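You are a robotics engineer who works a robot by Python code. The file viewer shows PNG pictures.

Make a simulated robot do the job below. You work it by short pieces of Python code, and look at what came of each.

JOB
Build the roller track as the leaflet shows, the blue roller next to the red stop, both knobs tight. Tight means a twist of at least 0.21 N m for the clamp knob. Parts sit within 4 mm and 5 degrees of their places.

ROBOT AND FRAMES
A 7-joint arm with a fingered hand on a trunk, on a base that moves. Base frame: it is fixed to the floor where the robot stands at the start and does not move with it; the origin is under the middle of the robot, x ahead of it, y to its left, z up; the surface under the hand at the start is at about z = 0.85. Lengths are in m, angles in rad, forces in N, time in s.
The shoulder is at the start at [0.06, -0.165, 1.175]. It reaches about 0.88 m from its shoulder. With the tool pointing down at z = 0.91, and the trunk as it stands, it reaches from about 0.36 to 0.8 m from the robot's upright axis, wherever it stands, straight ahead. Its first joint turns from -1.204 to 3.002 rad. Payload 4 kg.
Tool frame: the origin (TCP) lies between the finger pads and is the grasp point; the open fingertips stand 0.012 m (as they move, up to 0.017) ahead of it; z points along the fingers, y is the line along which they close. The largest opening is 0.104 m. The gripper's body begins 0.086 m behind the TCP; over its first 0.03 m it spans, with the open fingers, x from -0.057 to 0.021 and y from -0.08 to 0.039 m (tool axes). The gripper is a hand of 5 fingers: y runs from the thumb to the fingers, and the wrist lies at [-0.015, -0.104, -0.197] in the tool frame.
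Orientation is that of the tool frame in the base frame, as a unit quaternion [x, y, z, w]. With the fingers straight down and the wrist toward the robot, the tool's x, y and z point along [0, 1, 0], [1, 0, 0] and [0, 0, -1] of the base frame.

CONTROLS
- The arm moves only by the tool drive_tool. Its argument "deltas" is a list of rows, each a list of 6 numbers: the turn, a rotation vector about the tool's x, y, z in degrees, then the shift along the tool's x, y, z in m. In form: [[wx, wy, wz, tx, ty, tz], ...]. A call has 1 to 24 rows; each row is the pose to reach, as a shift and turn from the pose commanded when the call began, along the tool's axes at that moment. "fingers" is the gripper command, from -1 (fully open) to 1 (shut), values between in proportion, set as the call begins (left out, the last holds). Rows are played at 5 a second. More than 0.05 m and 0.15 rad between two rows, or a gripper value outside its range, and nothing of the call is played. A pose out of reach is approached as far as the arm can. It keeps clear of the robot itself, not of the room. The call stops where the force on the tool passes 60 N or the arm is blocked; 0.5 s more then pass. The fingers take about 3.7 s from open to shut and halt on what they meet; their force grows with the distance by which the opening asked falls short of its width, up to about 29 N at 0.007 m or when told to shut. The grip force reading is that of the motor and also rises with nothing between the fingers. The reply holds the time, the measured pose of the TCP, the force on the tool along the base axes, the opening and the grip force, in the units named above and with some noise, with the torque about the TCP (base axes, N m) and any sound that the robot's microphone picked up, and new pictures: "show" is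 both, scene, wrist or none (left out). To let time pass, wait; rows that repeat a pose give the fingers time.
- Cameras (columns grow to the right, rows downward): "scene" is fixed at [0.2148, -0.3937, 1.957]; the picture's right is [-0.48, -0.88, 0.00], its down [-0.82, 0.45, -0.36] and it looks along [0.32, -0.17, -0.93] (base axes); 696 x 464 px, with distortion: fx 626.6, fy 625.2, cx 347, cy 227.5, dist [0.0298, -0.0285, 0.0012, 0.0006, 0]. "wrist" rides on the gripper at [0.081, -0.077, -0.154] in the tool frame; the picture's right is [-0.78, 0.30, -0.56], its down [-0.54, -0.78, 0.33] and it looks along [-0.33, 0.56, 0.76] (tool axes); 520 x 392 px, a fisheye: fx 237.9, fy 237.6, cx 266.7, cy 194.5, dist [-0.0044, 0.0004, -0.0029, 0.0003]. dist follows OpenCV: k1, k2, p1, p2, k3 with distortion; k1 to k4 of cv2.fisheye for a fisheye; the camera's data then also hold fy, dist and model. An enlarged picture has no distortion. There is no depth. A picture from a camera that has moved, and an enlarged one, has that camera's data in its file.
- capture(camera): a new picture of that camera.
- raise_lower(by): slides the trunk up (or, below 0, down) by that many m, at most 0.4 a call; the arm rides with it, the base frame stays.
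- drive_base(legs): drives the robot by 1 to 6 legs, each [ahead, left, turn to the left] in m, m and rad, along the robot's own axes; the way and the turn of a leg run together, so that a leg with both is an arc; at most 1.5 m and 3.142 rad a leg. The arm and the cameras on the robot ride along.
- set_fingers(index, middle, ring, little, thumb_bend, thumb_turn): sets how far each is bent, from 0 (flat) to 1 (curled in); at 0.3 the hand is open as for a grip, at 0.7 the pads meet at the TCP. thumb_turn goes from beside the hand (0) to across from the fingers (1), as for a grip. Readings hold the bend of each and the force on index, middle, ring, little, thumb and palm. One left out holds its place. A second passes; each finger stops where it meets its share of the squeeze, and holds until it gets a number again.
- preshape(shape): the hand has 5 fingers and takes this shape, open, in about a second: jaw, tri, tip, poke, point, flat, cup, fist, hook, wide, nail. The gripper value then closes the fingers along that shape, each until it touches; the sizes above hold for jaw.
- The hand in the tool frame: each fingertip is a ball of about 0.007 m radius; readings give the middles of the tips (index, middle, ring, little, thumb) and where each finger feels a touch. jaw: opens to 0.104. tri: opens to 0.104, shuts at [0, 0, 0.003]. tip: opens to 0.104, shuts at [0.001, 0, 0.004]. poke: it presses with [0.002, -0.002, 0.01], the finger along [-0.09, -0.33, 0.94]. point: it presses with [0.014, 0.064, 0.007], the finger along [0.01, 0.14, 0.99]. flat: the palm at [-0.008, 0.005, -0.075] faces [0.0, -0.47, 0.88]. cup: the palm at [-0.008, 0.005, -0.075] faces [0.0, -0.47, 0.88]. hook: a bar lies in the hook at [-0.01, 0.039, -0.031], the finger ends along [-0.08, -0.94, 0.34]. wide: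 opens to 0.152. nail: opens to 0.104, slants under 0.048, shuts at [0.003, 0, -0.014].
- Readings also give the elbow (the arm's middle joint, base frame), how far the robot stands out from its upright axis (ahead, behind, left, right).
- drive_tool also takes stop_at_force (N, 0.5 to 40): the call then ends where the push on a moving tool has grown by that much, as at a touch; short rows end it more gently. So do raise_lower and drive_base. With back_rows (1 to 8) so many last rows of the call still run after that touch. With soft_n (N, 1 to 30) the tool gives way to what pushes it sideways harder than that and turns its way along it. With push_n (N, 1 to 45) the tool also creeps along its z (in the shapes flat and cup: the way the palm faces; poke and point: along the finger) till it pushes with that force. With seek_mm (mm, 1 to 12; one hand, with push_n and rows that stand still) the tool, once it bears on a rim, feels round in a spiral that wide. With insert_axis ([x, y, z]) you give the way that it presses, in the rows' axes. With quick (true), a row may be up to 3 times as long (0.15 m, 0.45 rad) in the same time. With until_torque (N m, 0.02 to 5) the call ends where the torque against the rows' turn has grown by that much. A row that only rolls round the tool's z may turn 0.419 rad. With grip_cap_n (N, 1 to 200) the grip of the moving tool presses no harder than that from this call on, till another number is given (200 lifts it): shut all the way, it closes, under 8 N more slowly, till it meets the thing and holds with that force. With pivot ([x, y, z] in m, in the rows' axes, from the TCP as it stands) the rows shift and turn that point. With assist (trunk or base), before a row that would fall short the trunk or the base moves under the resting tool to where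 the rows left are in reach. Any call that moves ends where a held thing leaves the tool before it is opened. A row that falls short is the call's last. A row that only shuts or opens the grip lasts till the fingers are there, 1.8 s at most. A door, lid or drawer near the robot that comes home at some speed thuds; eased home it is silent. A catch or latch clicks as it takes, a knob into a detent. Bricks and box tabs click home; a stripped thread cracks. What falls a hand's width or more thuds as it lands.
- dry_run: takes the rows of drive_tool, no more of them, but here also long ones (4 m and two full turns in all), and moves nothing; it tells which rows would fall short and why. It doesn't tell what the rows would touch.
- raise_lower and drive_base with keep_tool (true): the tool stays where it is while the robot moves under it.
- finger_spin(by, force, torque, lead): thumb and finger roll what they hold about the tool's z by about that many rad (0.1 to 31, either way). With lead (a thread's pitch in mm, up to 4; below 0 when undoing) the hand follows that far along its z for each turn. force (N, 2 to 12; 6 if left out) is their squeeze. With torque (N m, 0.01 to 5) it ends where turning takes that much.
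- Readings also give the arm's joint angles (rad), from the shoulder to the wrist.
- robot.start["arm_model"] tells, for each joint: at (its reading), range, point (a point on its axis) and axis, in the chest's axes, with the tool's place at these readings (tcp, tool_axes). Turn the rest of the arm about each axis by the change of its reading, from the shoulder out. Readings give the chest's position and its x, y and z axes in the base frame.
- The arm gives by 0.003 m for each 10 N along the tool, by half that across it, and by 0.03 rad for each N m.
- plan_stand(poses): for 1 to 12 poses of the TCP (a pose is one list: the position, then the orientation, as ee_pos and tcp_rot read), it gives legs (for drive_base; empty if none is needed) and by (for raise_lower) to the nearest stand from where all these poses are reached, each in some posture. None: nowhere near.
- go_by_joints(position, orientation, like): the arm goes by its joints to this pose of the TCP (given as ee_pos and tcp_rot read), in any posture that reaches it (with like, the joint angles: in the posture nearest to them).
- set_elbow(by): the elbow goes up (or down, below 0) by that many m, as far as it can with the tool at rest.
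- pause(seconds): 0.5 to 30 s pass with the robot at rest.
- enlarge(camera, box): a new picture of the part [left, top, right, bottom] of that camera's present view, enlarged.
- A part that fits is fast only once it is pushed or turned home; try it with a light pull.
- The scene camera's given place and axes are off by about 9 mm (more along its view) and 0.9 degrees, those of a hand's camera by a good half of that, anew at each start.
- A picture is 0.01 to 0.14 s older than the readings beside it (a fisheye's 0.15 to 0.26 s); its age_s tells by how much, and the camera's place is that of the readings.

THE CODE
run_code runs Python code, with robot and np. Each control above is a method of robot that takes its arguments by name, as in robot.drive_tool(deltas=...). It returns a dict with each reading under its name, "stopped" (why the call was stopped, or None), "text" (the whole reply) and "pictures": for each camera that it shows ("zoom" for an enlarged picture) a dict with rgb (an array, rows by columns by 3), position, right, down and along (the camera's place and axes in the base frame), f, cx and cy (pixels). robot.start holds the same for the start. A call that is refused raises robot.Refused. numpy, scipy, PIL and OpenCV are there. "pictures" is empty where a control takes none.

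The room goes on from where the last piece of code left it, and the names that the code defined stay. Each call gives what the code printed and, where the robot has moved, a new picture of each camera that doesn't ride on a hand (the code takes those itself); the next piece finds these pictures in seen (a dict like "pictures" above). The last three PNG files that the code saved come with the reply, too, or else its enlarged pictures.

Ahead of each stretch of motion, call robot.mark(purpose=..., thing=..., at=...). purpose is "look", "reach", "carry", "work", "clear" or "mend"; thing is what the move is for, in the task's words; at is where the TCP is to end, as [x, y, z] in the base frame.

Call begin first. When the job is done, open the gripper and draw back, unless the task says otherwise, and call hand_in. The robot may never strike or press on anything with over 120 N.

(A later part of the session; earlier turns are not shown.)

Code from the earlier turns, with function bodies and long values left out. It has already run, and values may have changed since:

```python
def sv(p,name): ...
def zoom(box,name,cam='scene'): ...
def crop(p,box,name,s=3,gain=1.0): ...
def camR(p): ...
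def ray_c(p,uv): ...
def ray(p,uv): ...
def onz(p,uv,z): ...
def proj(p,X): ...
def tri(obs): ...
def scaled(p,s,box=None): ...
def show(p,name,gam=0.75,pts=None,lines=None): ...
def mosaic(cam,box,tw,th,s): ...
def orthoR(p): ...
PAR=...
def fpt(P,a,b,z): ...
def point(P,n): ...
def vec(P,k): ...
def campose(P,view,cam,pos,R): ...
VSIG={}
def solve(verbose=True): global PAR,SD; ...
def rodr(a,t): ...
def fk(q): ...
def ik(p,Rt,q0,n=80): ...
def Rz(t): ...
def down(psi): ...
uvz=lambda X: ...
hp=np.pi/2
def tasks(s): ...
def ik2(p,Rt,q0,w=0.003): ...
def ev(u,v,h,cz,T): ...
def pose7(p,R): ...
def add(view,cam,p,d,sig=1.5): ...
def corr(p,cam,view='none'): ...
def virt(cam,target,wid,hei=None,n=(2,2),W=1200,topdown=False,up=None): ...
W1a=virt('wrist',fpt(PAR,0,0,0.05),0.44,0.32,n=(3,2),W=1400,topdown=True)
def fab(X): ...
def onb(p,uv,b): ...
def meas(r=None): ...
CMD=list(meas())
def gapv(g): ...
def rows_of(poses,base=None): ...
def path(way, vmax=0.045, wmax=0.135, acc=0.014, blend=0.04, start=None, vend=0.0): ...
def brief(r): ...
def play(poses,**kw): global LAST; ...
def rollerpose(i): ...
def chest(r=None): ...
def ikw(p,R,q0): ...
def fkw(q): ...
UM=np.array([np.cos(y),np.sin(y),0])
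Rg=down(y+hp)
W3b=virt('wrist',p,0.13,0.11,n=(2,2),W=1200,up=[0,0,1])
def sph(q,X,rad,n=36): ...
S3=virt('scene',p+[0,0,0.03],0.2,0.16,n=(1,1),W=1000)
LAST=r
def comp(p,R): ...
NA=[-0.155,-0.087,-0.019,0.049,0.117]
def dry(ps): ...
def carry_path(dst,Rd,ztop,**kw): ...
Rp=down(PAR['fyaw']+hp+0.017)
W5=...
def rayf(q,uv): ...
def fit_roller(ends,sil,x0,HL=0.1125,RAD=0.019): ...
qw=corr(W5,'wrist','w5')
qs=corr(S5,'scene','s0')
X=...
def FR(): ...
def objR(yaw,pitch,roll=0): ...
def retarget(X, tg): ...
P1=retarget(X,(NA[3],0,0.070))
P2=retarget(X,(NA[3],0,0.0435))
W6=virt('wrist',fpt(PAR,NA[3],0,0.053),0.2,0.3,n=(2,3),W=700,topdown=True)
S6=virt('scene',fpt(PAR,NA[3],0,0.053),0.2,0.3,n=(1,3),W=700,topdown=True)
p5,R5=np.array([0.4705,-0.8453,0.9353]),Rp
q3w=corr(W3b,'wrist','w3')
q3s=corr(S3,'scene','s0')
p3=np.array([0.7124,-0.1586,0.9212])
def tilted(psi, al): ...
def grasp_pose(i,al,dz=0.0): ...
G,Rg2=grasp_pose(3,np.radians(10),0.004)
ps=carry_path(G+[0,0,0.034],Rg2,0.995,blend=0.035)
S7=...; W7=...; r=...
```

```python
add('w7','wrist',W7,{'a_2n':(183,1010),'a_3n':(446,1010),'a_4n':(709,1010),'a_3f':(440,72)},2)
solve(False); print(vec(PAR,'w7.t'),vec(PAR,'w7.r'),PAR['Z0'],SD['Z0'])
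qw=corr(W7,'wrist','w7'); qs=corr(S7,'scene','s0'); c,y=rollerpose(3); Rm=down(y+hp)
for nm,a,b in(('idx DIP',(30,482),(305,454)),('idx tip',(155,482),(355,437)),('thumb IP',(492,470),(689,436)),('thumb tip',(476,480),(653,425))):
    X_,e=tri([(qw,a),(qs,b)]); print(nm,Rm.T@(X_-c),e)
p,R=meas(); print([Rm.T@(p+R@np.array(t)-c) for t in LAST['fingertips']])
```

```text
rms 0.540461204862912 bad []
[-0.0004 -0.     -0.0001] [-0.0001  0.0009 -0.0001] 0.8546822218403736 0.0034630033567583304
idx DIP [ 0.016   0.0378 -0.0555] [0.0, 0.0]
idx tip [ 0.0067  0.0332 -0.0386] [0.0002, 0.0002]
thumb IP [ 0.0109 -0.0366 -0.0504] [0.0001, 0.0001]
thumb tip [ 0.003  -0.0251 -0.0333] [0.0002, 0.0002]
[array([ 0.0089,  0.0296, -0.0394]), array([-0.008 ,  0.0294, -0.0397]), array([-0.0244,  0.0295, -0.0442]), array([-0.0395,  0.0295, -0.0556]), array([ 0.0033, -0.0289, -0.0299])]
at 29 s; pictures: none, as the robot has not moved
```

```python
G=CMD[0]-0.003*Rm[:,1]-[0,0,0.033]; Rg2=tilted(y+hp,np.radians(8))
r=play(path([(G+[0,0,0.02],Rg2),(G,Rg2)],vmax=0.008,acc=0.005,blend=0.005),stop_at_force=5)
if not r['stopped']:
    r=play([tuple(CMD)]*2,fingers=1,grip_cap_n=18); print(r['fingertips'])
    W8=virt('wrist',[*c[:2],0.877],0.22,0.28,n=(2,3),W=700,topdown=True,up=UM); show(W8,'a.png')
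```

```text
t 30.9 pos [ 0.6585 -0.2786  0.8855] cmd-meas [ 0.0007 -0.0004 -0.0001] [-0.0043 -0.0025  0.0005] F [0.1, 0.0, -0.9] M [0.0, -0.01, -0.03] gap 0.042 gf 0.0 ff [0.0, 0.0, 0.1, 0.1, 0.0, 0.0] q [1.342, 0.342, -1.588, 1.574, 1.477, -0.696, -0.173] STOP: None
    ["joints allow a turn about the tool's z of: [3.142, -2.443]"]
t 32.0 pos [ 0.6584 -0.279   0.8859] cmd-meas [ 0.0008  0.     -0.0005] [-0.0019 -0.001   0.0007] F [-0.7, -0.4, 0.7] M [0.0, -0.05, 0.05] gap 0.0318 gf 18.5 ff [9.4, 4.1, 3.3, 0.0, 16.9, 0.0] q [1.342, 0.342, -1.587, 1.574, 1.478, -0.698, -0.176] STOP: None
    ['mean force: [-0.01, 0.11, 0.24]', 'touch: [[0.0065, 0.0182, 0.0042], [-0.0108, 0.0175, 0.0033], [-0.0278, 0.0182, 0.0019], -, [0.0005, -0.0198, 0.0041]]', "joints allow a turn about the tool's z of: [3.142, -2.443]"]
[[0.0064, 0.0219, 0.0041], [-0.0109, 0.0231, 0.0033], [-0.0276, 0.0232, 0.0016], [-0.0433, 0.0204, -0.0128], [0.0004, -0.0253, 0.003]]
at 32 s; pictures: scene, a.png
```

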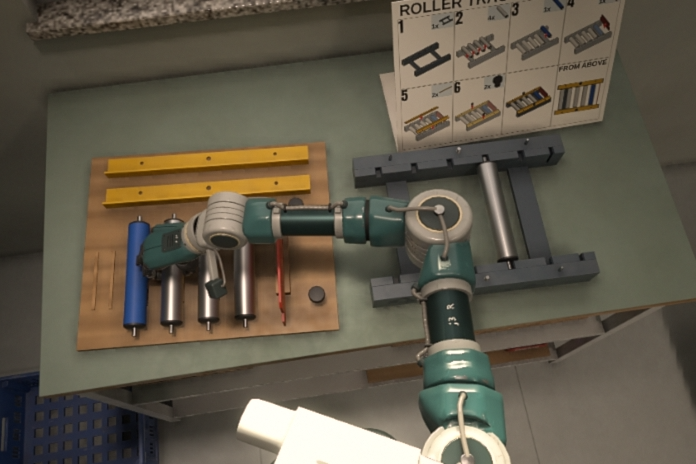

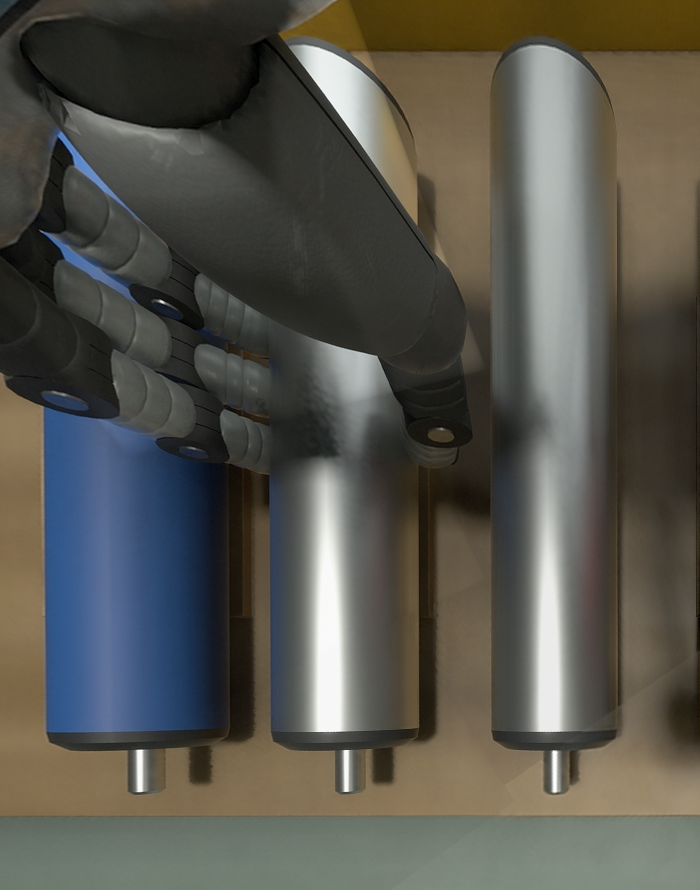

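```python
def hover_roller(k,al,name):
    global Wh,Sh
    Rp=tilted(PAR['fyaw']+hp,al); dst=fpt(PAR,NA[k],0,0.044)+Rp@np.array([0.002,-0.001,-0.005])
    ps=carry_path(dst+[0,0,0.038],Rp,1.0); print(len(ps))
    if dry(ps):
        robot.mark(purpose='carry',thing=name,at=[float(x) for x in dst])
        r=play(ps+ps[-1:]*2); print(r['fingertips'])
        Wh=virt('wrist',fpt(PAR,NA[k]+0.0,0,0.053),0.24,0.32,n=(2,3),W=900,topdown=True); show(Wh,'a.png')
        Sh=virt('scene',fpt(PAR,NA[k],0,0.053),0.16,0.32,n=(1,3),W=600,topdown=True); show(Sh,'b.png')
hover_roller(2,0,'second steel roller')
```

```text
18
every row is in reach
t 36.3 pos [ 0.4966 -0.7835  0.9408] cmd-meas [-0.0003  0.0008  0.0009] [-0.0023 -0.0016  0.0004] F [0.6, -0.9, -2.2] M [-0.03, 0.0, -0.01] gap 0.0297 gf 17.7 ff [8.7, 4.3, 2.5, 0.0, 15.1, 0.1] q [1.241, 1.381, -1.285, 1.553, 2.131, -1.342, -1.326] STOP: None
    ['mean force: [0.21, 0.2, -2.17]', 'touch: [[0.0055, 0.018, 0.0043], [-0.0113, 0.0178, 0.0039], [-0.0278, 0.0168, 0.0017], -, [0.0004, -0.0202, 0.0044]]', "joints allow a turn about the tool's z of: [3.84, -2.094]"]
[[0.0064, 0.0219, 0.0041], [-0.0114, 0.0229, 0.0042], [-0.0276, 0.022, -0.0002], [-0.0433, 0.0204, -0.0128], [0.0001, -0.0246, 0.0035]]
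at 36 s; pictures: scene, a.png, b.png
```

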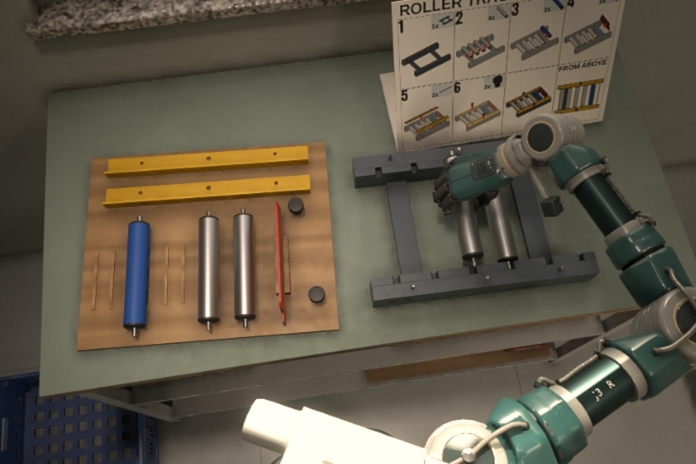

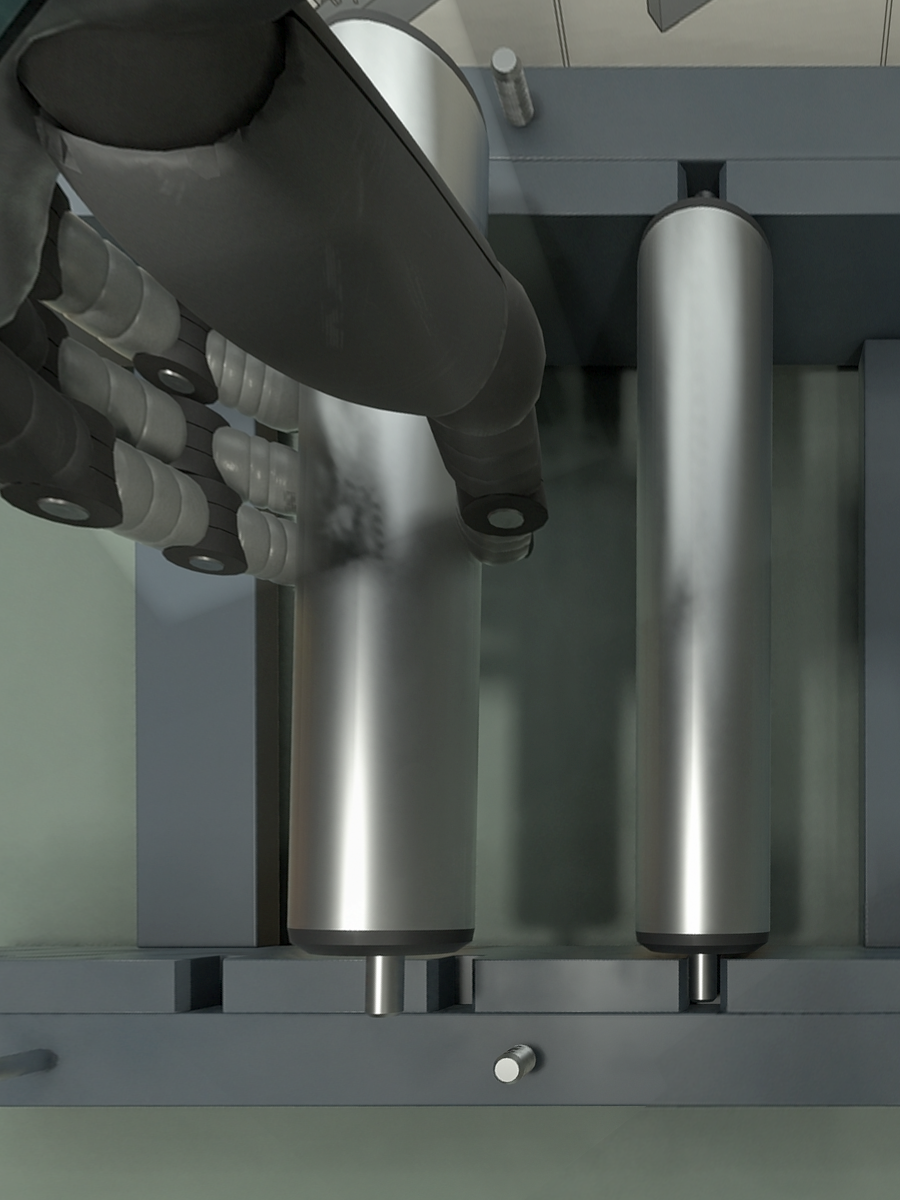

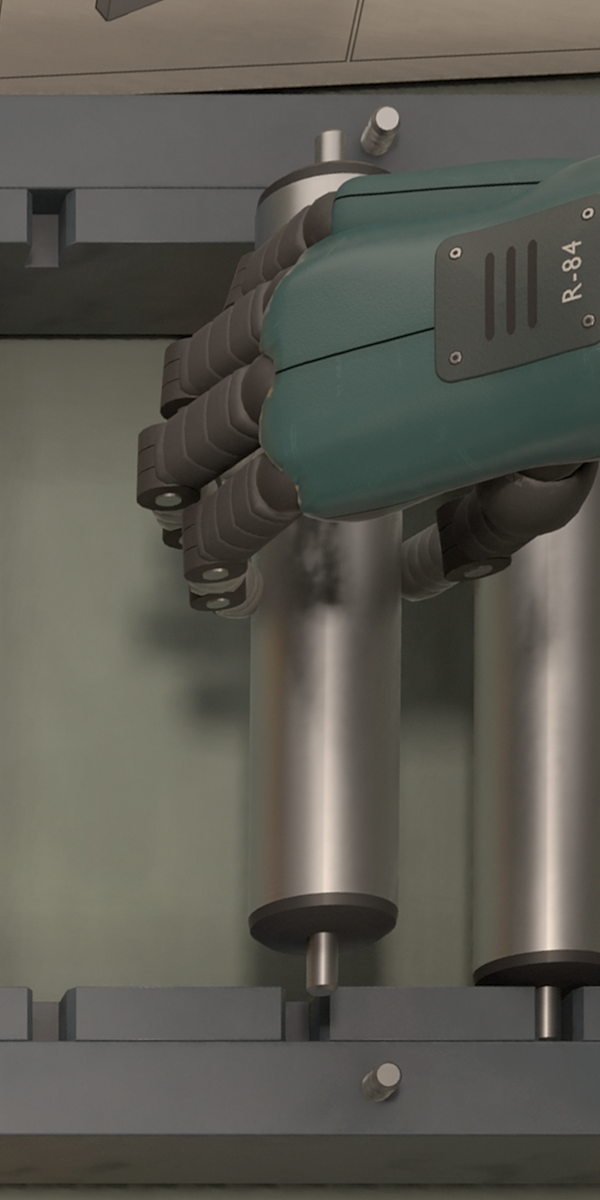

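```python
_point=point
def point(P,n):
    if n[:3] in('F_n','N_n'):
        sb=1 if n[0]=='F' else -1; k=int(n[3]); s=1 if n[4]=='r' else -1
        a=P['Na']+k*P['Np']+s*P['Nw'] if k<5 else P['Sa']+s*P['Sw']
        return fpt(P,a,sb*P['W'+n[5]],P['H'])
    return _point(P,n)
PAR.update(Na=-0.155,Np=0.068,Nw=0.0065,Sa=0.175,Sw=0.0045)
xs=(195,237,411,453,628,669,845,887,1063,1104,1254,1283)
add('w1','wrist',W1a,{'N_n%d%sm'%(i//2,'lr'[i%2]):(x,883.5) for i,x in enumerate(xs)},2)
add('w5','wrist',W5,{'N_n0rm':(246,1005),'N_n1rm':(500,1006),'N_n2rm':(754,1006),'N_n3rm':(1008,1007),'N_n4rm':(1262,1007),'N_n4lm':(1213,1007),'F_n4lm':(1215,148),'F_n4rm':(1265,148)},2)
add('w9','wrist',Wh,{'F_s':(504,59),'N_s':(507,1070),'N_n1rm':(223,1013),'N_n1lm':(175,1013),'N_n2lm':(427,1013),'N_n2rm':(475,1013),'N_n3lm':(679,1013),'N_n3rm':(728,1013),'F_n3lm':(678,160),'F_n3rm':(727,160)},2)
solve()
NA=[PAR['Na']+k*PAR['Np'] for k in range(5)]
qw=corr(Wh,'wrist','w9'); qs=corr(Sh,'scene','s0')
X=fit_roller([(qw,-1,(384,1014)),(qs,-1,(322,991)),(qs,1,(331,135))],[(qw,[(299,395),(289,928),(489,150),(481,575),(474,928)]),(qs,[(256,215),(249,918),(401,610),(398,908)])],fab(meas()[0]))
print(fab(meas()[0]))
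def seat_roller(X,k):
    global Sd
    P1=retarget(X,(NA[k],0,0.069)); P2=retarget(X,(NA[k],0,0.0425))
    ps=path([P1,P2],vmax=0.006,acc=0.003,blend=0.005,wmax=0.03)
    r=play(ps+ps[-1:]*2,stop_at_force=6); print(fab(meas()[0]))
    Sd=virt('scene',fpt(PAR,NA[k],0,0.053),0.2,0.3,n=(1,3),W=700,topdown=True); show(Sd,'b.png')
if abs(X[0]-NA[2])<0.005 and abs(X[1])<0.005 and abs(X[3])<0.06 and abs(X[4])<0.08: seat_roller(X,2)
```

```text
rms 0.5099848600732058 bad []
fx=0.4917(0.0007), fy=-0.7999(0.0007), fyaw=-0.3736(0.0011), L=0.1996(0.0003), Wo=0.1396(0.0002), Wm=0.1145(0.0002), Wi=0.1002(0.0002), H=0.0532(0.0006), Z0=0.8547(0.0034), Pa=0.1300(0.0002), Pb=0.1272(0.0002), Hp=0.0157(0.0004), Hs=0.0115(0.0005), z_m=0.8615(0.0033), z_h=0.8658(0.0033), z_k=0.8917(0.0034), z_a=0.8811(0.0032), z_e=0.8839(0.0034), scene.t0=-0.0018(0.0021), scene.r0=0.0048(0.0024), scene.t1=0.0019(0.0024), scene.r1=-0.0013(0.0022), scene.t2=-0.0057(0.0030), scene.r2=0.0017(0.0018), wrist.t0=-0.0003(0.0019), wrist.r0=0.0005(0.0013), wrist.t1=-0.0024(0.0013), wrist.r1=-0.0051(0.0016), wrist.t2=-0.0030(0.0025), wrist.r2=0.0040(0.0012), Na=-0.1550(0.0004), Np=0.0680(0.0001), Nw=0.0065(0.0001), Sa=0.1749(0.0008), Sw=0.0045(0.0007)
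roller a,b,z,yaw,pitch [-0.0203  0.0027  0.0816 -0.015  -0.014 ] res [ 0.1 -0.1 -0.1 -0.   0.1  0.   0.  -0.1 -0.  -0.2 -0.3 -0.  -0.1 -0.3 -0.1 -0.3 -0.1 -0.1]
[-0.017  -0.0014  0.0861]
t 38.7 pos [ 0.494  -0.785   0.9036] cmd-meas [-0.0007  0.0019 -0.0011] [-0.001  -0.0016 -0.0011] F [-0.7, 0.7, 1.6] M [-0.01, -0.02, 0.01] gap 0.0289 gf 17.6 ff [8.9, 4.3, 3.0, 0.0, 16.4, 0.1] q [1.255, 1.384, -1.408, 1.546, 2.154, -1.253, -1.419] STOP: None
    ['mean force: [-1.11, -0.38, 1.57]', 'touch: [[0.0067, 0.0181, 0.0047], [-0.011, 0.0181, 0.0044], [-0.0275, 0.0165, 0.0018], -, [0.0003, -0.0197, 0.0034]]', "joints allow a turn about the tool's z of: [3.84, -1.92]"]
[-0.0147 -0.0033  0.0489]
at 39 s; pictures: scene, b.png
```

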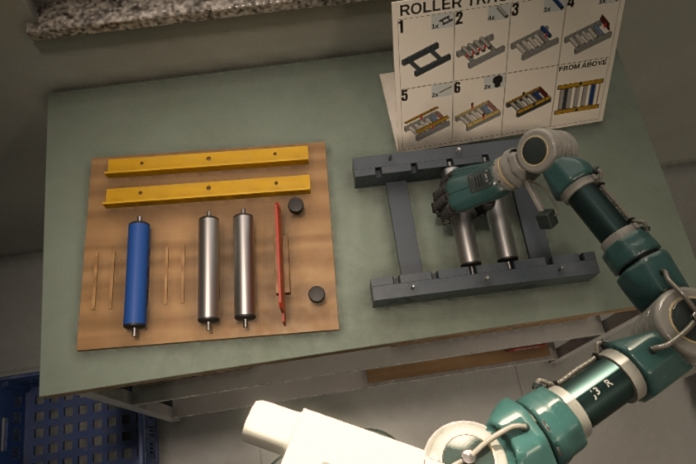

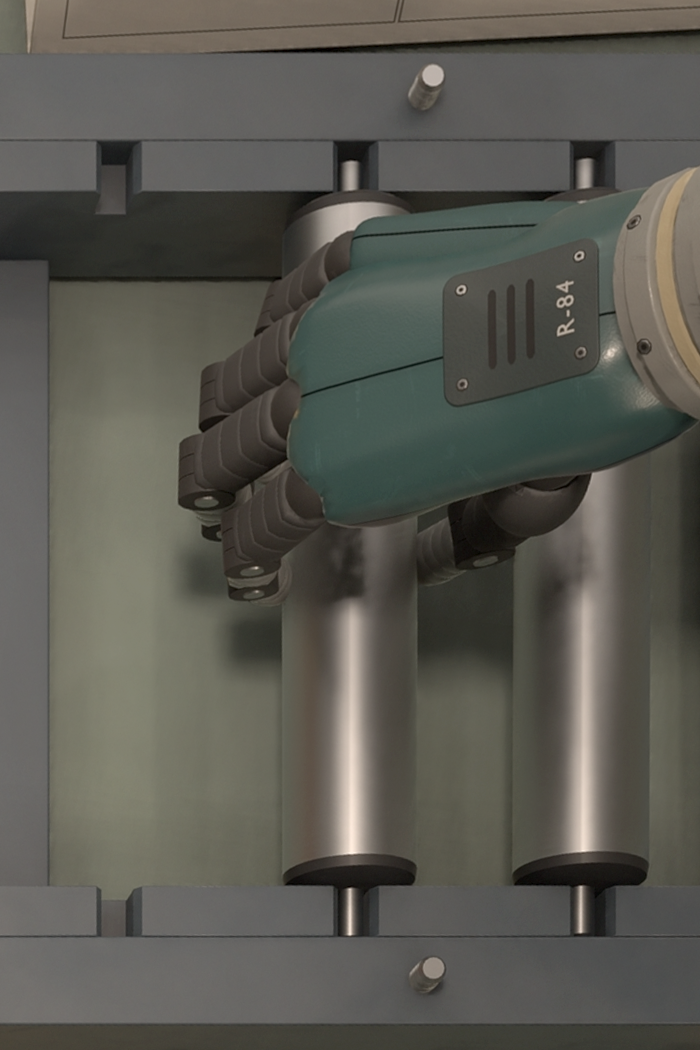

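```python
def grasp_pose(i,al):
    c,y=rollerpose(i); R=tilted(y+hp,al); return c-R@np.array([-0.002,0.0025,0.0035]),R
def fetch_roller(i,prev,name,al=0):
    robot.mark(purpose='clear',thing=prev,at=[float(x) for x in CMD[0]])
    r=play([tuple(CMD)],fingers=gapv(0.044))
    G,Rg=grasp_pose(i,al); ps=carry_path(G+[0,0,0.03],Rg,0.995,blend=0.035,vend=0.005)
    if not dry(ps): return False
    robot.mark(purpose='reach',thing=name,at=[float(x) for x in G])
    if play(ps)['stopped']: return False
    if play(path([(G,Rg)],vmax=0.008,acc=0.006),stop_at_force=5)['stopped']: return False
    r=play([tuple(CMD)]*2,fingers=1,grip_cap_n=18)
    return 0.027<r['finger_gap']<0.036 and r['finger forces'][4]>10
if fetch_roller(4,'second steel roller','third steel roller'): hover_roller(1,0,'third steel roller')
```

```text
t 40.3 pos [ 0.4945 -0.7848  0.9038] cmd-meas [-0.0012  0.0017 -0.0013] [-0.001  -0.0016 -0.0011] F [0.8, 0.8, -1.0] M [0.03, -0.01, 0.01] gap 0.0423 gf 0.1 ff [0.1, 0.1, 0.0, 0.0, 0.1, 0.0] q [1.255, 1.382, -1.407, 1.546, 2.154, -1.255, -1.417] STOP: None
    ['mean force: [-0.42, -0.21, 0.04]', "joints allow a turn about the tool's z of: [3.84, -1.92]"]
every row is in reach
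t 44.3 pos [ 0.633  -0.337   0.9134] cmd-meas [-0.0004 -0.0001  0.0012] [-0.0028 -0.0035 -0.    ] F [-0.5, -0.6, 0.7] M [-0.02, -0.02, 0.0] gap 0.0421 gf 0.1 ff [0.0, 0.0, 0.0, 0.0, 0.1, 0.1] q [1.412, 0.456, -1.55, 1.695, 1.513, -0.897, -0.152] STOP: None
    ["joints allow a turn about the tool's z of: [3.142, -2.618]"]
t 46.0 pos [ 0.6348 -0.3384  0.8831] cmd-meas [-0.0022  0.0013  0.0015] [-0.0028 -0.0035 -0.    ] F [-1.1, -0.1, 0.0] M [0.02, 0.0, 0.02] gap 0.0421 gf 0.1 ff [0.0, 0.0, 0.0, 0.0, 0.0, 0.0] q [1.361, 0.452, -1.569, 1.67, 1.477, -0.86, -0.175] STOP: None
    ["joints allow a turn about the tool's z of: [3.142, -2.618]"]
t 47.3 pos [ 0.6347 -0.338   0.8831] cmd-meas [-0.0021  0.0009  0.0015] [-0.0039  0.0008 -0.0039] F [-0.5, 1.2, 0.6] M [0.0, -0.02, 0.04] gap 0.0293 gf 17.2 ff [10.1, 4.4, 3.1, 0.3, 17.2, 0.0] q [1.361, 0.452, -1.569, 1.67, 1.478, -0.86, -0.176] STOP: None
    ['mean force: [0.3, 0.42, -0.15]', 'touch: [[0.006, 0.0177, 0.0035], [-0.0109, 0.0184, 0.0036], [-0.0271, 0.0183, 0.0003], -, [-0.0009, -0.0196, 0.0036]]', "joints allow a turn about the tool's z of: [3.142, -2.618]"]
15
every row is in reach
t 50.8 pos [ 0.5195 -0.7189  0.9419] cmd-meas [ 0.0017 -0.0002 -0.0002] [-0.002   0.0004 -0.0055] F [0.2, 0.3, -1.0] M [0.01, 0.0, 0.03] gap 0.0294 gf 18.3 ff [10.9, 4.5, 2.6, 0.1, 18.0, 0.1] q [1.302, 1.318, -1.347, 1.681, 2.084, -1.241, -1.162] STOP: None
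    ['mean force: [0.12, -0.07, -2.57]', 'touch: [[0.0064, 0.0183, 0.0043], [-0.0107, 0.0171, 0.003], [-0.0268, 0.0171, 0.0], -, [0.0012, -0.0203, 0.0027]]', "joints allow a turn about the tool's z of: [3.491, -2.269]"]
[[0.0065, 0.0214, 0.0045], [-0.0114, 0.0226, 0.0039], [-0.0269, 0.0224, 0.0005], [-0.0419, 0.0181, -0.012], [0.0011, -0.0245, 0.0034]]
at 51 s; pictures: scene, a.png, b.png
```

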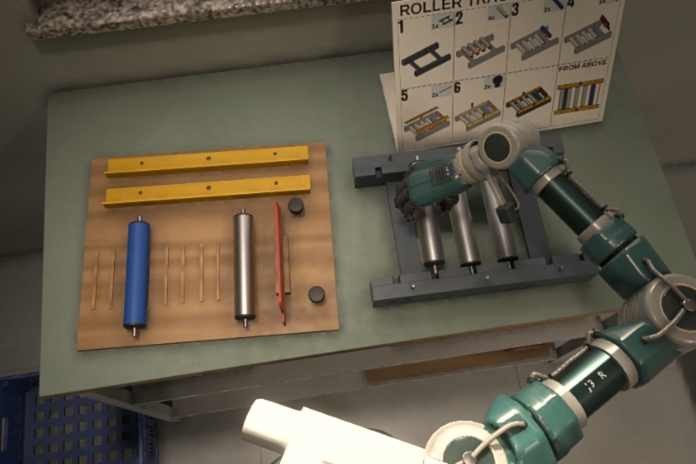

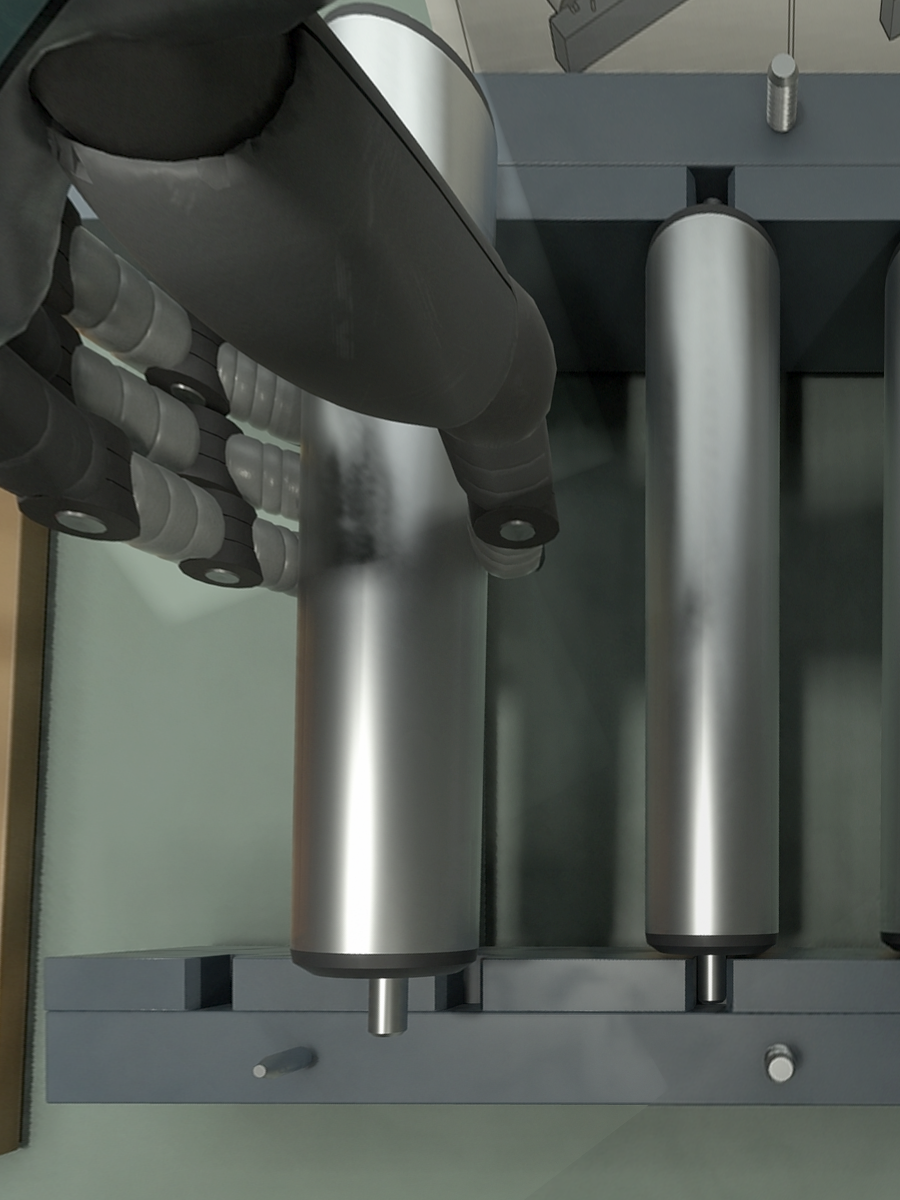

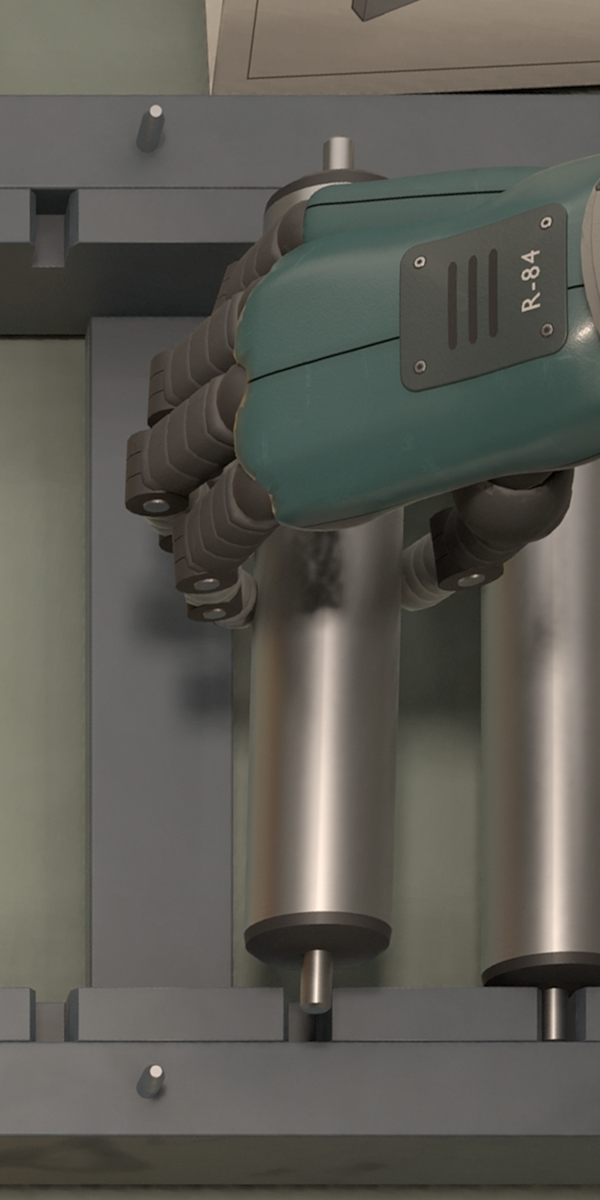

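```python
class DD(dict):
    def get(s,k,d=None): return s[k] if k in s else ((0.0012,0.002) if k[0]=='w' else (0.0001,0.0001))
VSIG=DD(VSIG)
add('w10','wrist',Wh,{'F_s':(784,66),'N_s':(781,1070),'N_pl':(259,1072),'N_il':(45,957),'N_ml':(46,1010),'N_ol':(47,1102),'N_n0rm':(233,1011),'N_n0lm':(185,1010),'N_n1lm':(436,1011),'N_n1rm':(483,1011),'N_n2lm':(685,1012),'N_n2rm':(734,1012),'F_n2lm':(687,166),'F_n2rm':(736,166)},2)
solve(False); print(PAR['Z0'],[(v,vec(PAR,v+'.t')) for v in('w5','w9','w10')])
qw=corr(Wh,'wrist','w10'); qs=corr(Sh,'scene','s0')
X=fit_roller([(qw,-1,(387.5,1033)),(qs,-1,(316,1007)),(qs,1,(339,142))],[(qw,[(302,400),(292,950),(497,150),(487,600),(478,950)]),(qs,[(264,225),(246,930),(400,620),(392,925)])],fab(meas()[0]))
print(fab(meas()[0]))
if abs(X[0]-NA[1])<0.005 and abs(X[1])<0.005 and abs(X[3])<0.06 and abs(X[4])<0.08: seat_roller(X,1)
```

```text
rms 0.4908708041067956 bad []
0.8529865706841973 [('w5', array([ 0.0004, -0.0004,  0.0001])), ('w9', array([-0.0004, -0.0004, -0.0006])), ('w10', array([-0.0001,  0.0009,  0.0007]))]
roller a,b,z,yaw,pitch [-0.0875 -0.0021  0.0852 -0.0258  0.0077] res [ 0.1  0.1 -0.1  0.  -0.1 -0.   0.1 -0.1 -0.  -0.3 -0.3 -0.1 -0.1 -0.3 -0.2 -0.4 -0.2 -0.2]
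[-0.086  -0.0041  0.0889]
t 53.3 pos [ 0.5224 -0.7196  0.9006] cmd-meas [ 0.0006 -0.0008 -0.0016] [-0.0002  0.0016  0.0038] F [-1.9, -0.6, -1.2] M [0.0, 0.01, -0.03] gap 0.0291 gf 18.2 ff [9.9, 4.0, 2.5, 0.1, 18.3, 0.0] q [1.227, 1.286, -1.367, 1.637, 2.075, -1.19, -1.237] STOP: None
    ['mean force: [-1.42, -0.81, -0.44]', 'touch: [[0.0062, 0.0169, 0.004], [-0.0115, 0.017, 0.0027], [-0.0274, 0.0168, 0.0001], -, [0.0002, -0.02, 0.0029]]', "joints allow a turn about the tool's z of: [3.491, -2.269]"]
[-0.0864 -0.0012  0.0476]
at 53 s; pictures: scene, b.png
```

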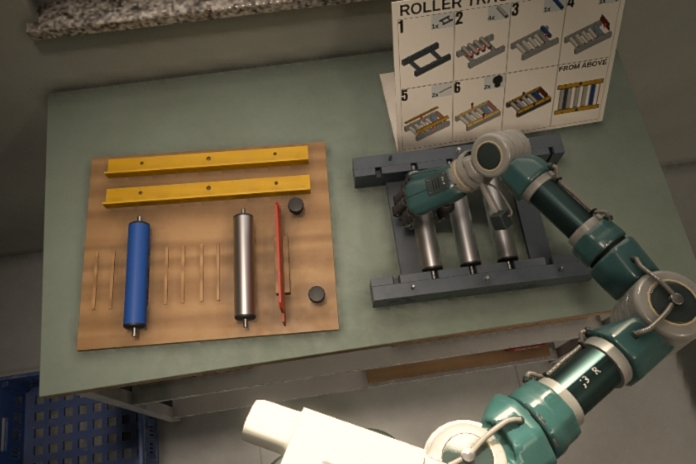

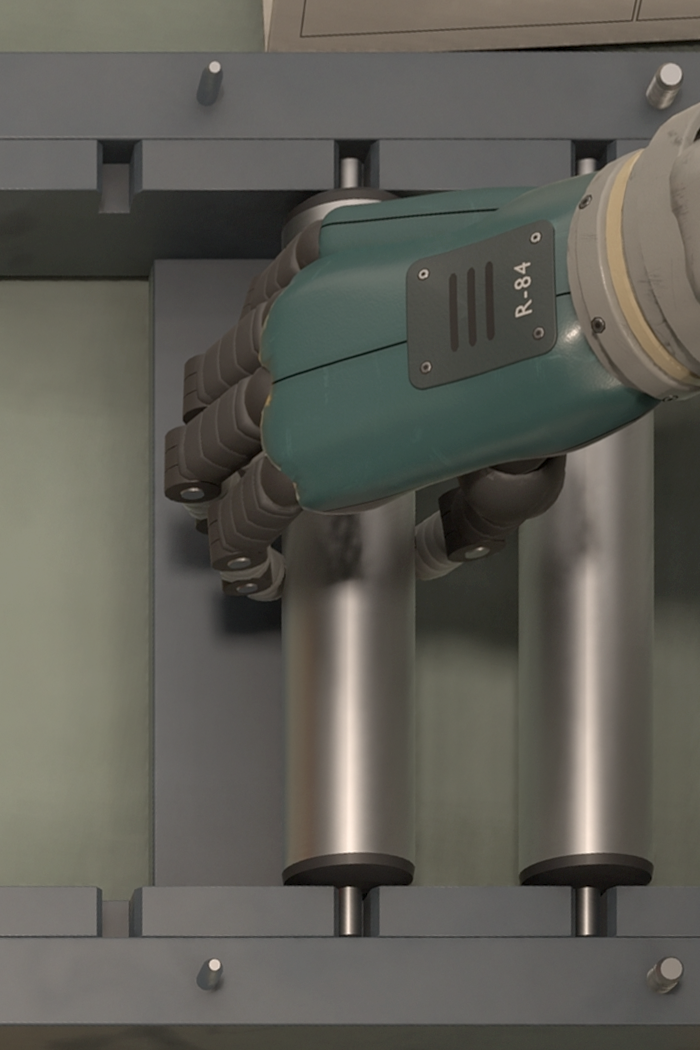

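```python
if fetch_roller(5,'third steel roller','fourth steel roller'): hover_roller(0,0,'fourth steel roller')
```

```text
t 54.5 pos [ 0.5226 -0.7208  0.8989] cmd-meas [0.0004 0.0004 0.0001] [-0.0002  0.0016  0.0019] F [0.8, -1.2, 0.0] M [-0.01, -0.02, -0.01] gap 0.043 gf 0.0 ff [0.1, 0.1, 0.0, 0.1, 0.1, 0.0] q [1.223, 1.285, -1.367, 1.637, 2.075, -1.189, -1.237] STOP: None
    ['mean force: [-0.42, -0.44, 0.17]', "joints allow a turn about the tool's z of: [3.491, -2.269]"]
every row is in reach
t 57.7 pos [ 0.6037 -0.396   0.9143] cmd-meas [ 0.0028  0.0003 -0.001 ] [ 0.002  -0.0004  0.0001] F [0.0, 0.1, 0.8] M [-0.03, 0.0, 0.02] gap 0.0427 gf 0.1 ff [0.0, 0.1, 0.0, 0.1, 0.1, 0.1] q [1.395, 0.642, -1.534, 1.829, 1.543, -0.906, -0.215] STOP: None
    ["joints allow a turn about the tool's z of: [2.967, -2.793]"]
t 59.4 pos [ 0.6065 -0.3957  0.8836] cmd-meas [-0.     -0.     -0.0003] [ 0.002  -0.0004  0.0001] F [0.9, -0.2, 0.8] M [-0.01, 0.0, -0.01] gap 0.0427 gf 0.0 ff [0.1, 0.1, 0.0, 0.0, 0.0, 0.0] q [1.34, 0.634, -1.555, 1.805, 1.499, -0.866, -0.236] STOP: None
    ["joints allow a turn about the tool's z of: [2.967, -2.793]"]
t 60.9 pos [ 0.6063 -0.3953  0.8832] cmd-meas [ 0.0002 -0.0004  0.0001] [ 0.0024  0.0015 -0.0019] F [-0.6, -0.5, 0.3] M [0.03, -0.01, 0.04] gap 0.0286 gf 18.3 ff [10.1, 4.8, 2.5, 0.3, 17.8, 0.0] q [1.34, 0.632, -1.553, 1.805, 1.499, -0.866, -0.236] STOP: None
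    ['mean force: [0.0, 0.01, 0.26]', 'touch: [[0.006, 0.0176, 0.0044], [-0.0102, 0.0182, 0.004], [-0.0264, 0.0173, 0.001], -, [-0.0002, -0.0198, 0.003]]', "joints allow a turn about the tool's z of: [2.967, -2.793]"]
13
every row is in reach
t 64.0 pos [ 0.5469 -0.6592  0.9414] cmd-meas [-0.0006  0.0028 -0.0014] [-0.0004 -0.002   0.0003] F [0.4, 0.5, -2.3] M [0.01, 0.01, 0.0] gap 0.0283 gf 18.4 ff [10.4, 4.4, 2.3, 0.0, 16.8, 0.0] q [1.354, 1.21, -1.393, 1.752, 2.012, -1.166, -0.981] STOP: None
    ['mean force: [0.14, -0.16, -2.28]', 'touch: [[0.0068, 0.0179, 0.0037], [-0.0107, 0.0182, 0.004], [-0.027, 0.018, 0.0007], -, [0.0, -0.0201, 0.0036]]', "joints allow a turn about the tool's z of: [3.316, -2.443]"]
[[0.006, 0.0221, 0.0052], [-0.0117, 0.0227, 0.0042], [-0.0267, 0.023, 0.0003], [-0.0422, 0.0197, -0.0123], [0.0003, -0.0242, 0.0023]]
at 64 s; pictures: scene, a.png, b.png
```

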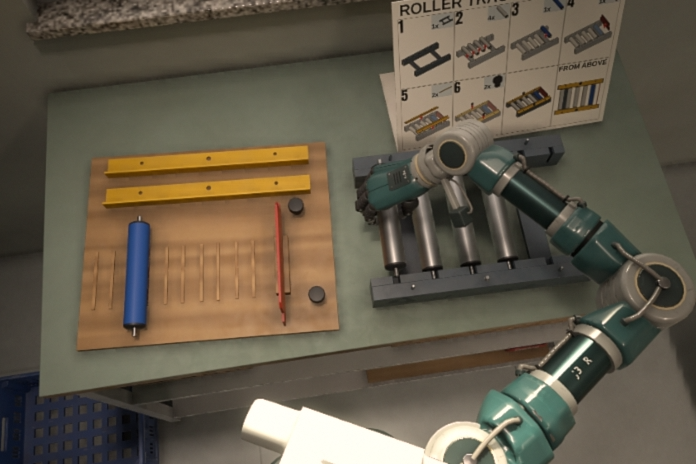

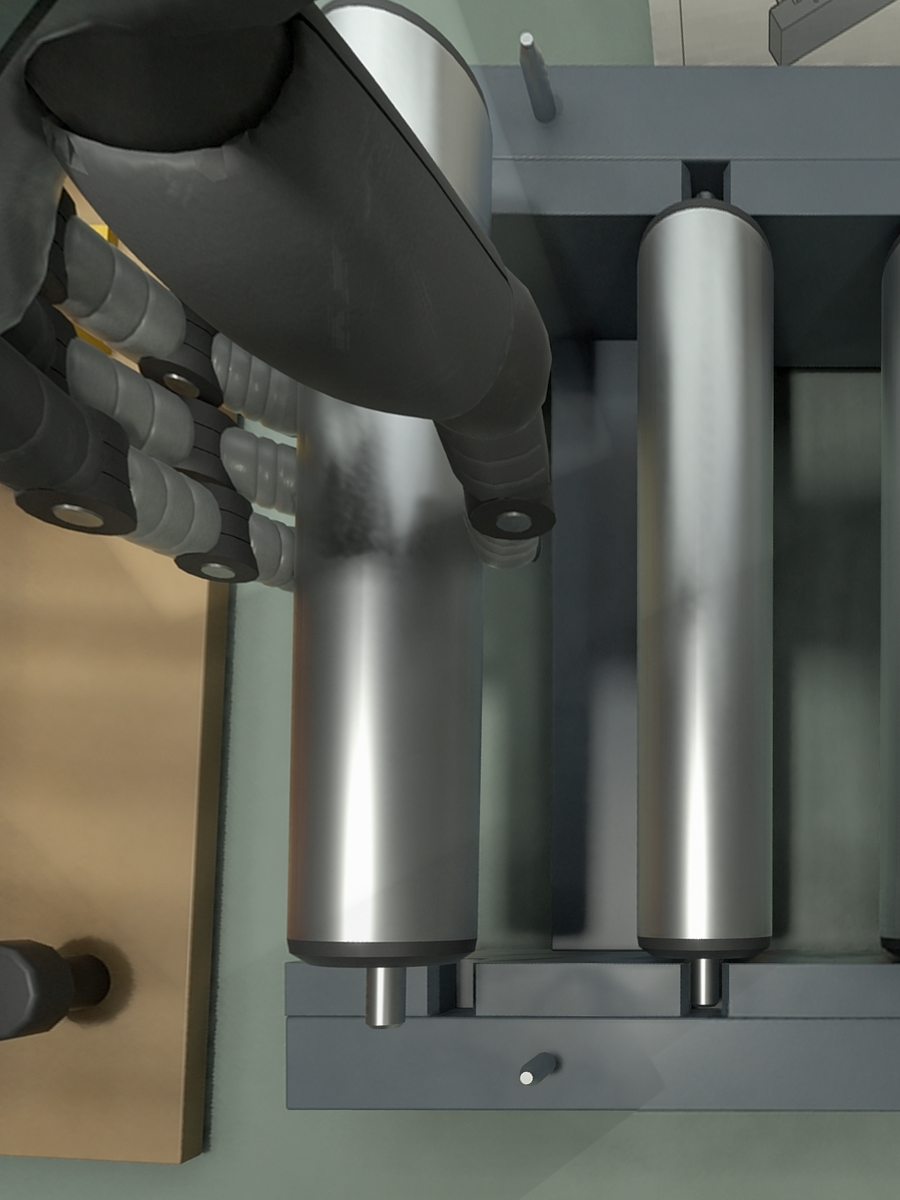

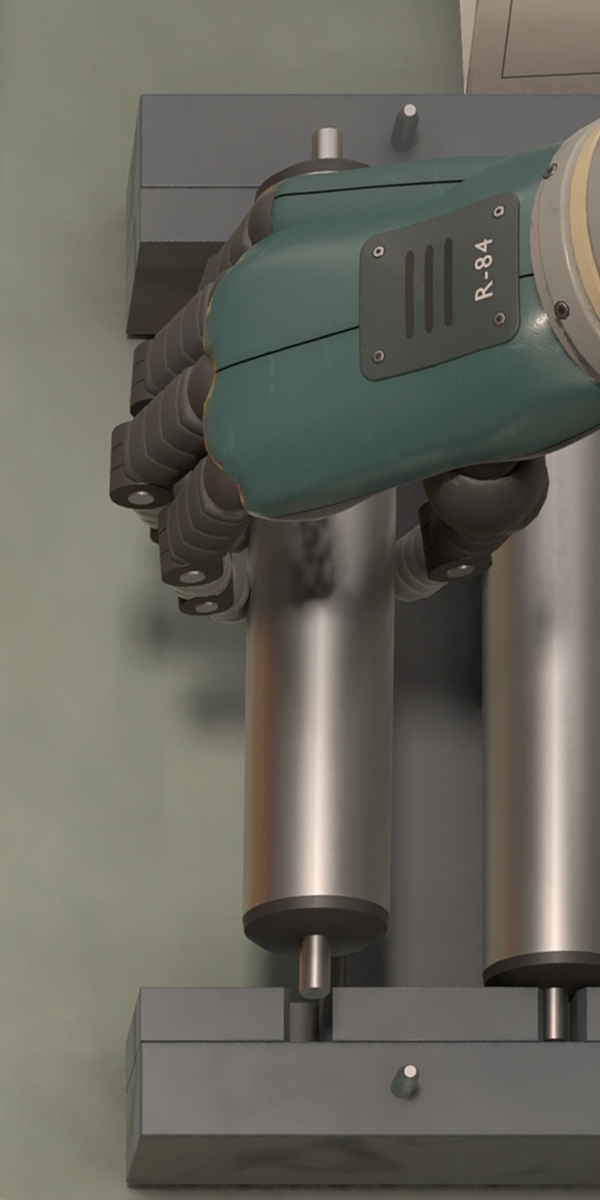

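```python
add('w11','wrist',Wh,{'F_pl':(526,39),'N_pl':(526.5,1078),'N_il':(285,963),'N_ml':(286,1016),'N_ol':(287,1108),'N_n0lm':(428,1016),'N_n0rm':(476,1017),'N_n1lm':(681,1017),'N_n1rm':(730,1017),'F_n1lm':(682,160),'F_n1rm':(731,160),'m_br':(181,1163)},2)
solve(False); print(PAR['Z0'],[(v,vec(PAR,v+'.t')) for v in('w5','w9','w10','w11')])
qw=corr(Wh,'wrist','w11'); qs=corr(Sh,'scene','s0')
X=fit_roller([(qw,-1,(385,1025)),(qs,-1,(315,994)),(qs,1,(327,132))],[(qw,[(298,400),(288,938),(493,150),(483,600),(477,938)]),(qs,[(246,630),(243,915),(394,620),(390,915)])],fab(meas()[0]))
print(fab(meas()[0]))
if abs(X[0]-NA[0])<0.005 and abs(X[1])<0.005 and abs(X[3])<0.06 and abs(X[4])<0.08: seat_roller(X,0)
```

```text
rms 0.4818126897853088 bad []
0.8529785797837448 [('w5', array([ 0.0004, -0.0004,  0.0001])), ('w9', array([-0.0005, -0.0004, -0.0006])), ('w10', array([-0.0001,  0.0008,  0.0006])), ('w11', array([0.0001, 0.0002, 0.0001]))]
roller a,b,z,yaw,pitch [-0.1552  0.0014  0.084  -0.0158 -0.0078] res [ 0.1  0.2 -0.1 -0.1  0.1  0.   0.2 -0.3 -0.2 -0.3 -0.2  0.3 -0.2 -0.2  0.2 -0.1 -0.   0.1]
[-0.1517 -0.0005  0.0884]
t 66.5 pos [ 0.5448 -0.6568  0.9013] cmd-meas [ 0.0001  0.0007 -0.0029] [0.0029 0.0018 0.0001] F [-0.2, -1.4, 3.2] M [-0.01, 0.01, -0.08] gap 0.028 gf 18.1 ff [10.1, 4.3, 2.4, 0.1, 18.5, 0.0] q [1.269, 1.201, -1.408, 1.744, 1.983, -1.086, -1.047] STOP: None
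    ['mean force: [-0.43, -1.47, 2.34]', 'touch: [[0.006, 0.0179, 0.0038], [-0.011, 0.0183, 0.0036], [-0.0263, 0.0181, 0.0014], -, [-0.0001, -0.0199, 0.0035]]', "joints allow a turn about the tool's z of: [3.316, -2.443]"]
[-0.1531 -0.0033  0.0483]
at 67 s; pictures: scene, b.png
```

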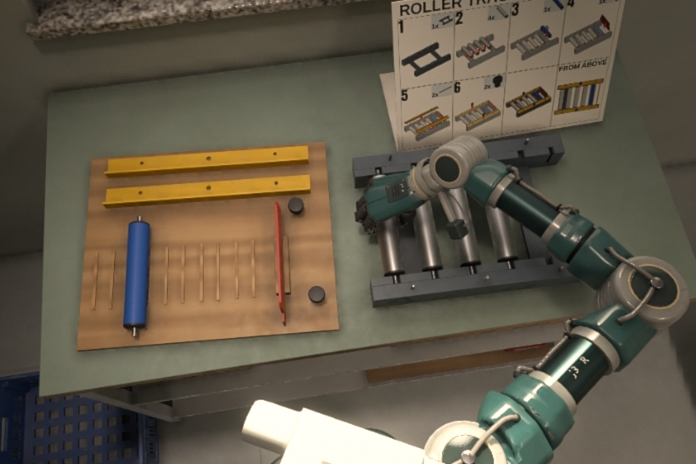

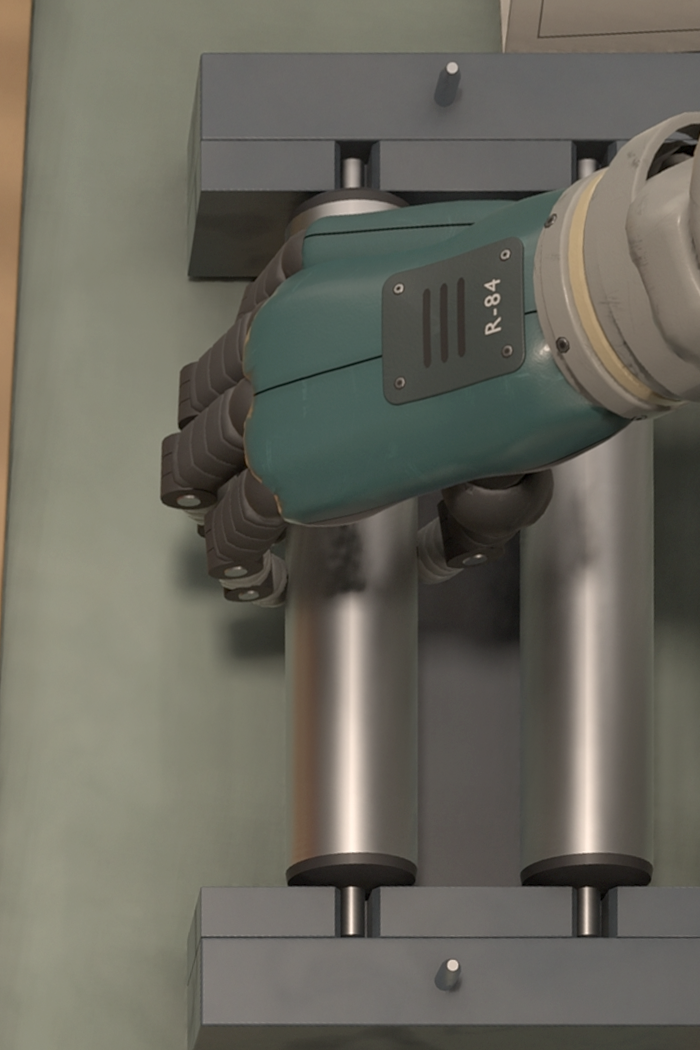

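```python
if fetch_roller(2,'fourth steel roller','blue roller'): hover_roller(4,np.radians(10),'blue roller')
```

```text
t 68.8 pos [ 0.5452 -0.6564  0.9017] cmd-meas [-0.0003  0.0003 -0.0033] [ 0.0009  0.0022 -0.0019] F [0.0, -0.1, -0.4] M [0.01, 0.02, 0.01] gap 0.0432 gf 0.0 ff [0.0, 0.0, 0.0, 0.0, 0.0, 0.1] q [1.271, 1.201, -1.407, 1.742, 1.984, -1.089, -1.049] STOP: None
    ['mean force: [-0.54, 0.04, -0.07]', "joints allow a turn about the tool's z of: [3.316, -2.443]"]
every row is in reach
t 72.7 pos [ 0.6856 -0.2219  0.9112] cmd-meas [0.0001 0.001  0.0021] [-0.0024 -0.0015 -0.0039] F [-0.2, 1.0, -0.7] M [0.01, -0.02, 0.0] gap 0.043 gf 0.0 ff [0.1, 0.0, 0.0, 0.0, 0.0, 0.1] q [1.429, 0.086, -1.566, 1.319, 1.531, -0.887, -0.159] STOP: None
    ["joints allow a turn about the tool's z of: [2.094, -1.047]"]
t 74.5 pos [ 0.6868 -0.221   0.8835] cmd-meas [-0.0011  0.0001 -0.0002] [-0.0024 -0.0015 -0.0039] F [0.2, -0.7, -0.2] M [-0.03, -0.03, 0.03] gap 0.043 gf 0.0 ff [0.1, 0.1, 0.0, 0.0, 0.1, 0.0] q [1.379, 0.073, -1.583, 1.288, 1.501, -0.853, -0.182] STOP: None
    ["joints allow a turn about the tool's z of: [2.094, -1.047]"]
t 75.7 pos [ 0.6867 -0.2211  0.8834] cmd-meas [-0.001   0.0002 -0.0001] [-0.002   0.0004 -0.0058] F [-0.9, -0.3, 0.9] M [0.02, 0.0, 0.1] gap 0.0324 gf 18.0 ff [9.3, 3.9, 2.7, 0.0, 15.9, 0.0] q [1.379, 0.073, -1.583, 1.288, 1.503, -0.853, -0.183] STOP: None
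    ['mean force: [-0.26, -0.13, 0.24]', 'touch: [[0.0058, 0.0189, 0.0032], [-0.0113, 0.019, 0.0029], [-0.027, 0.0191, 0.0005], -, [0.0005, -0.0194, 0.0021]]', "joints allow a turn about the tool's z of: [2.094, -1.047]"]
23
every row is in reach
t 81.4 pos [ 0.4449 -0.9113  0.9393] cmd-meas [0.0017 0.0007 0.0004] [-0.0008 -0.0004  0.0017] F [-0.1, -0.1, -2.7] M [0.0, 0.03, 0.01] gap 0.0312 gf 17.8 ff [9.2, 4.3, 2.9, 0.0, 16.6, 0.1] q [1.211, 1.382, -1.285, 1.019, 2.349, -1.655, -1.78] STOP: None
    ['mean force: [-0.12, -0.21, -2.47]', 'touch: [[0.0066, 0.0192, 0.0031], [-0.0107, 0.0198, 0.0035], [-0.0277, 0.0183, 0.0009], -, [-0.0005, -0.0192, 0.0021]]', "joints allow a turn about the tool's z of: [4.538, -1.222]"]
[[0.0062, 0.0224, 0.0036], [-0.0114, 0.0243, 0.0036], [-0.028, 0.0242, 0.0004], [-0.0431, 0.022, -0.0112], [-0.0001, -0.0243, 0.0029]]
at 81 s; pictures: scene, a.png, b.png
```

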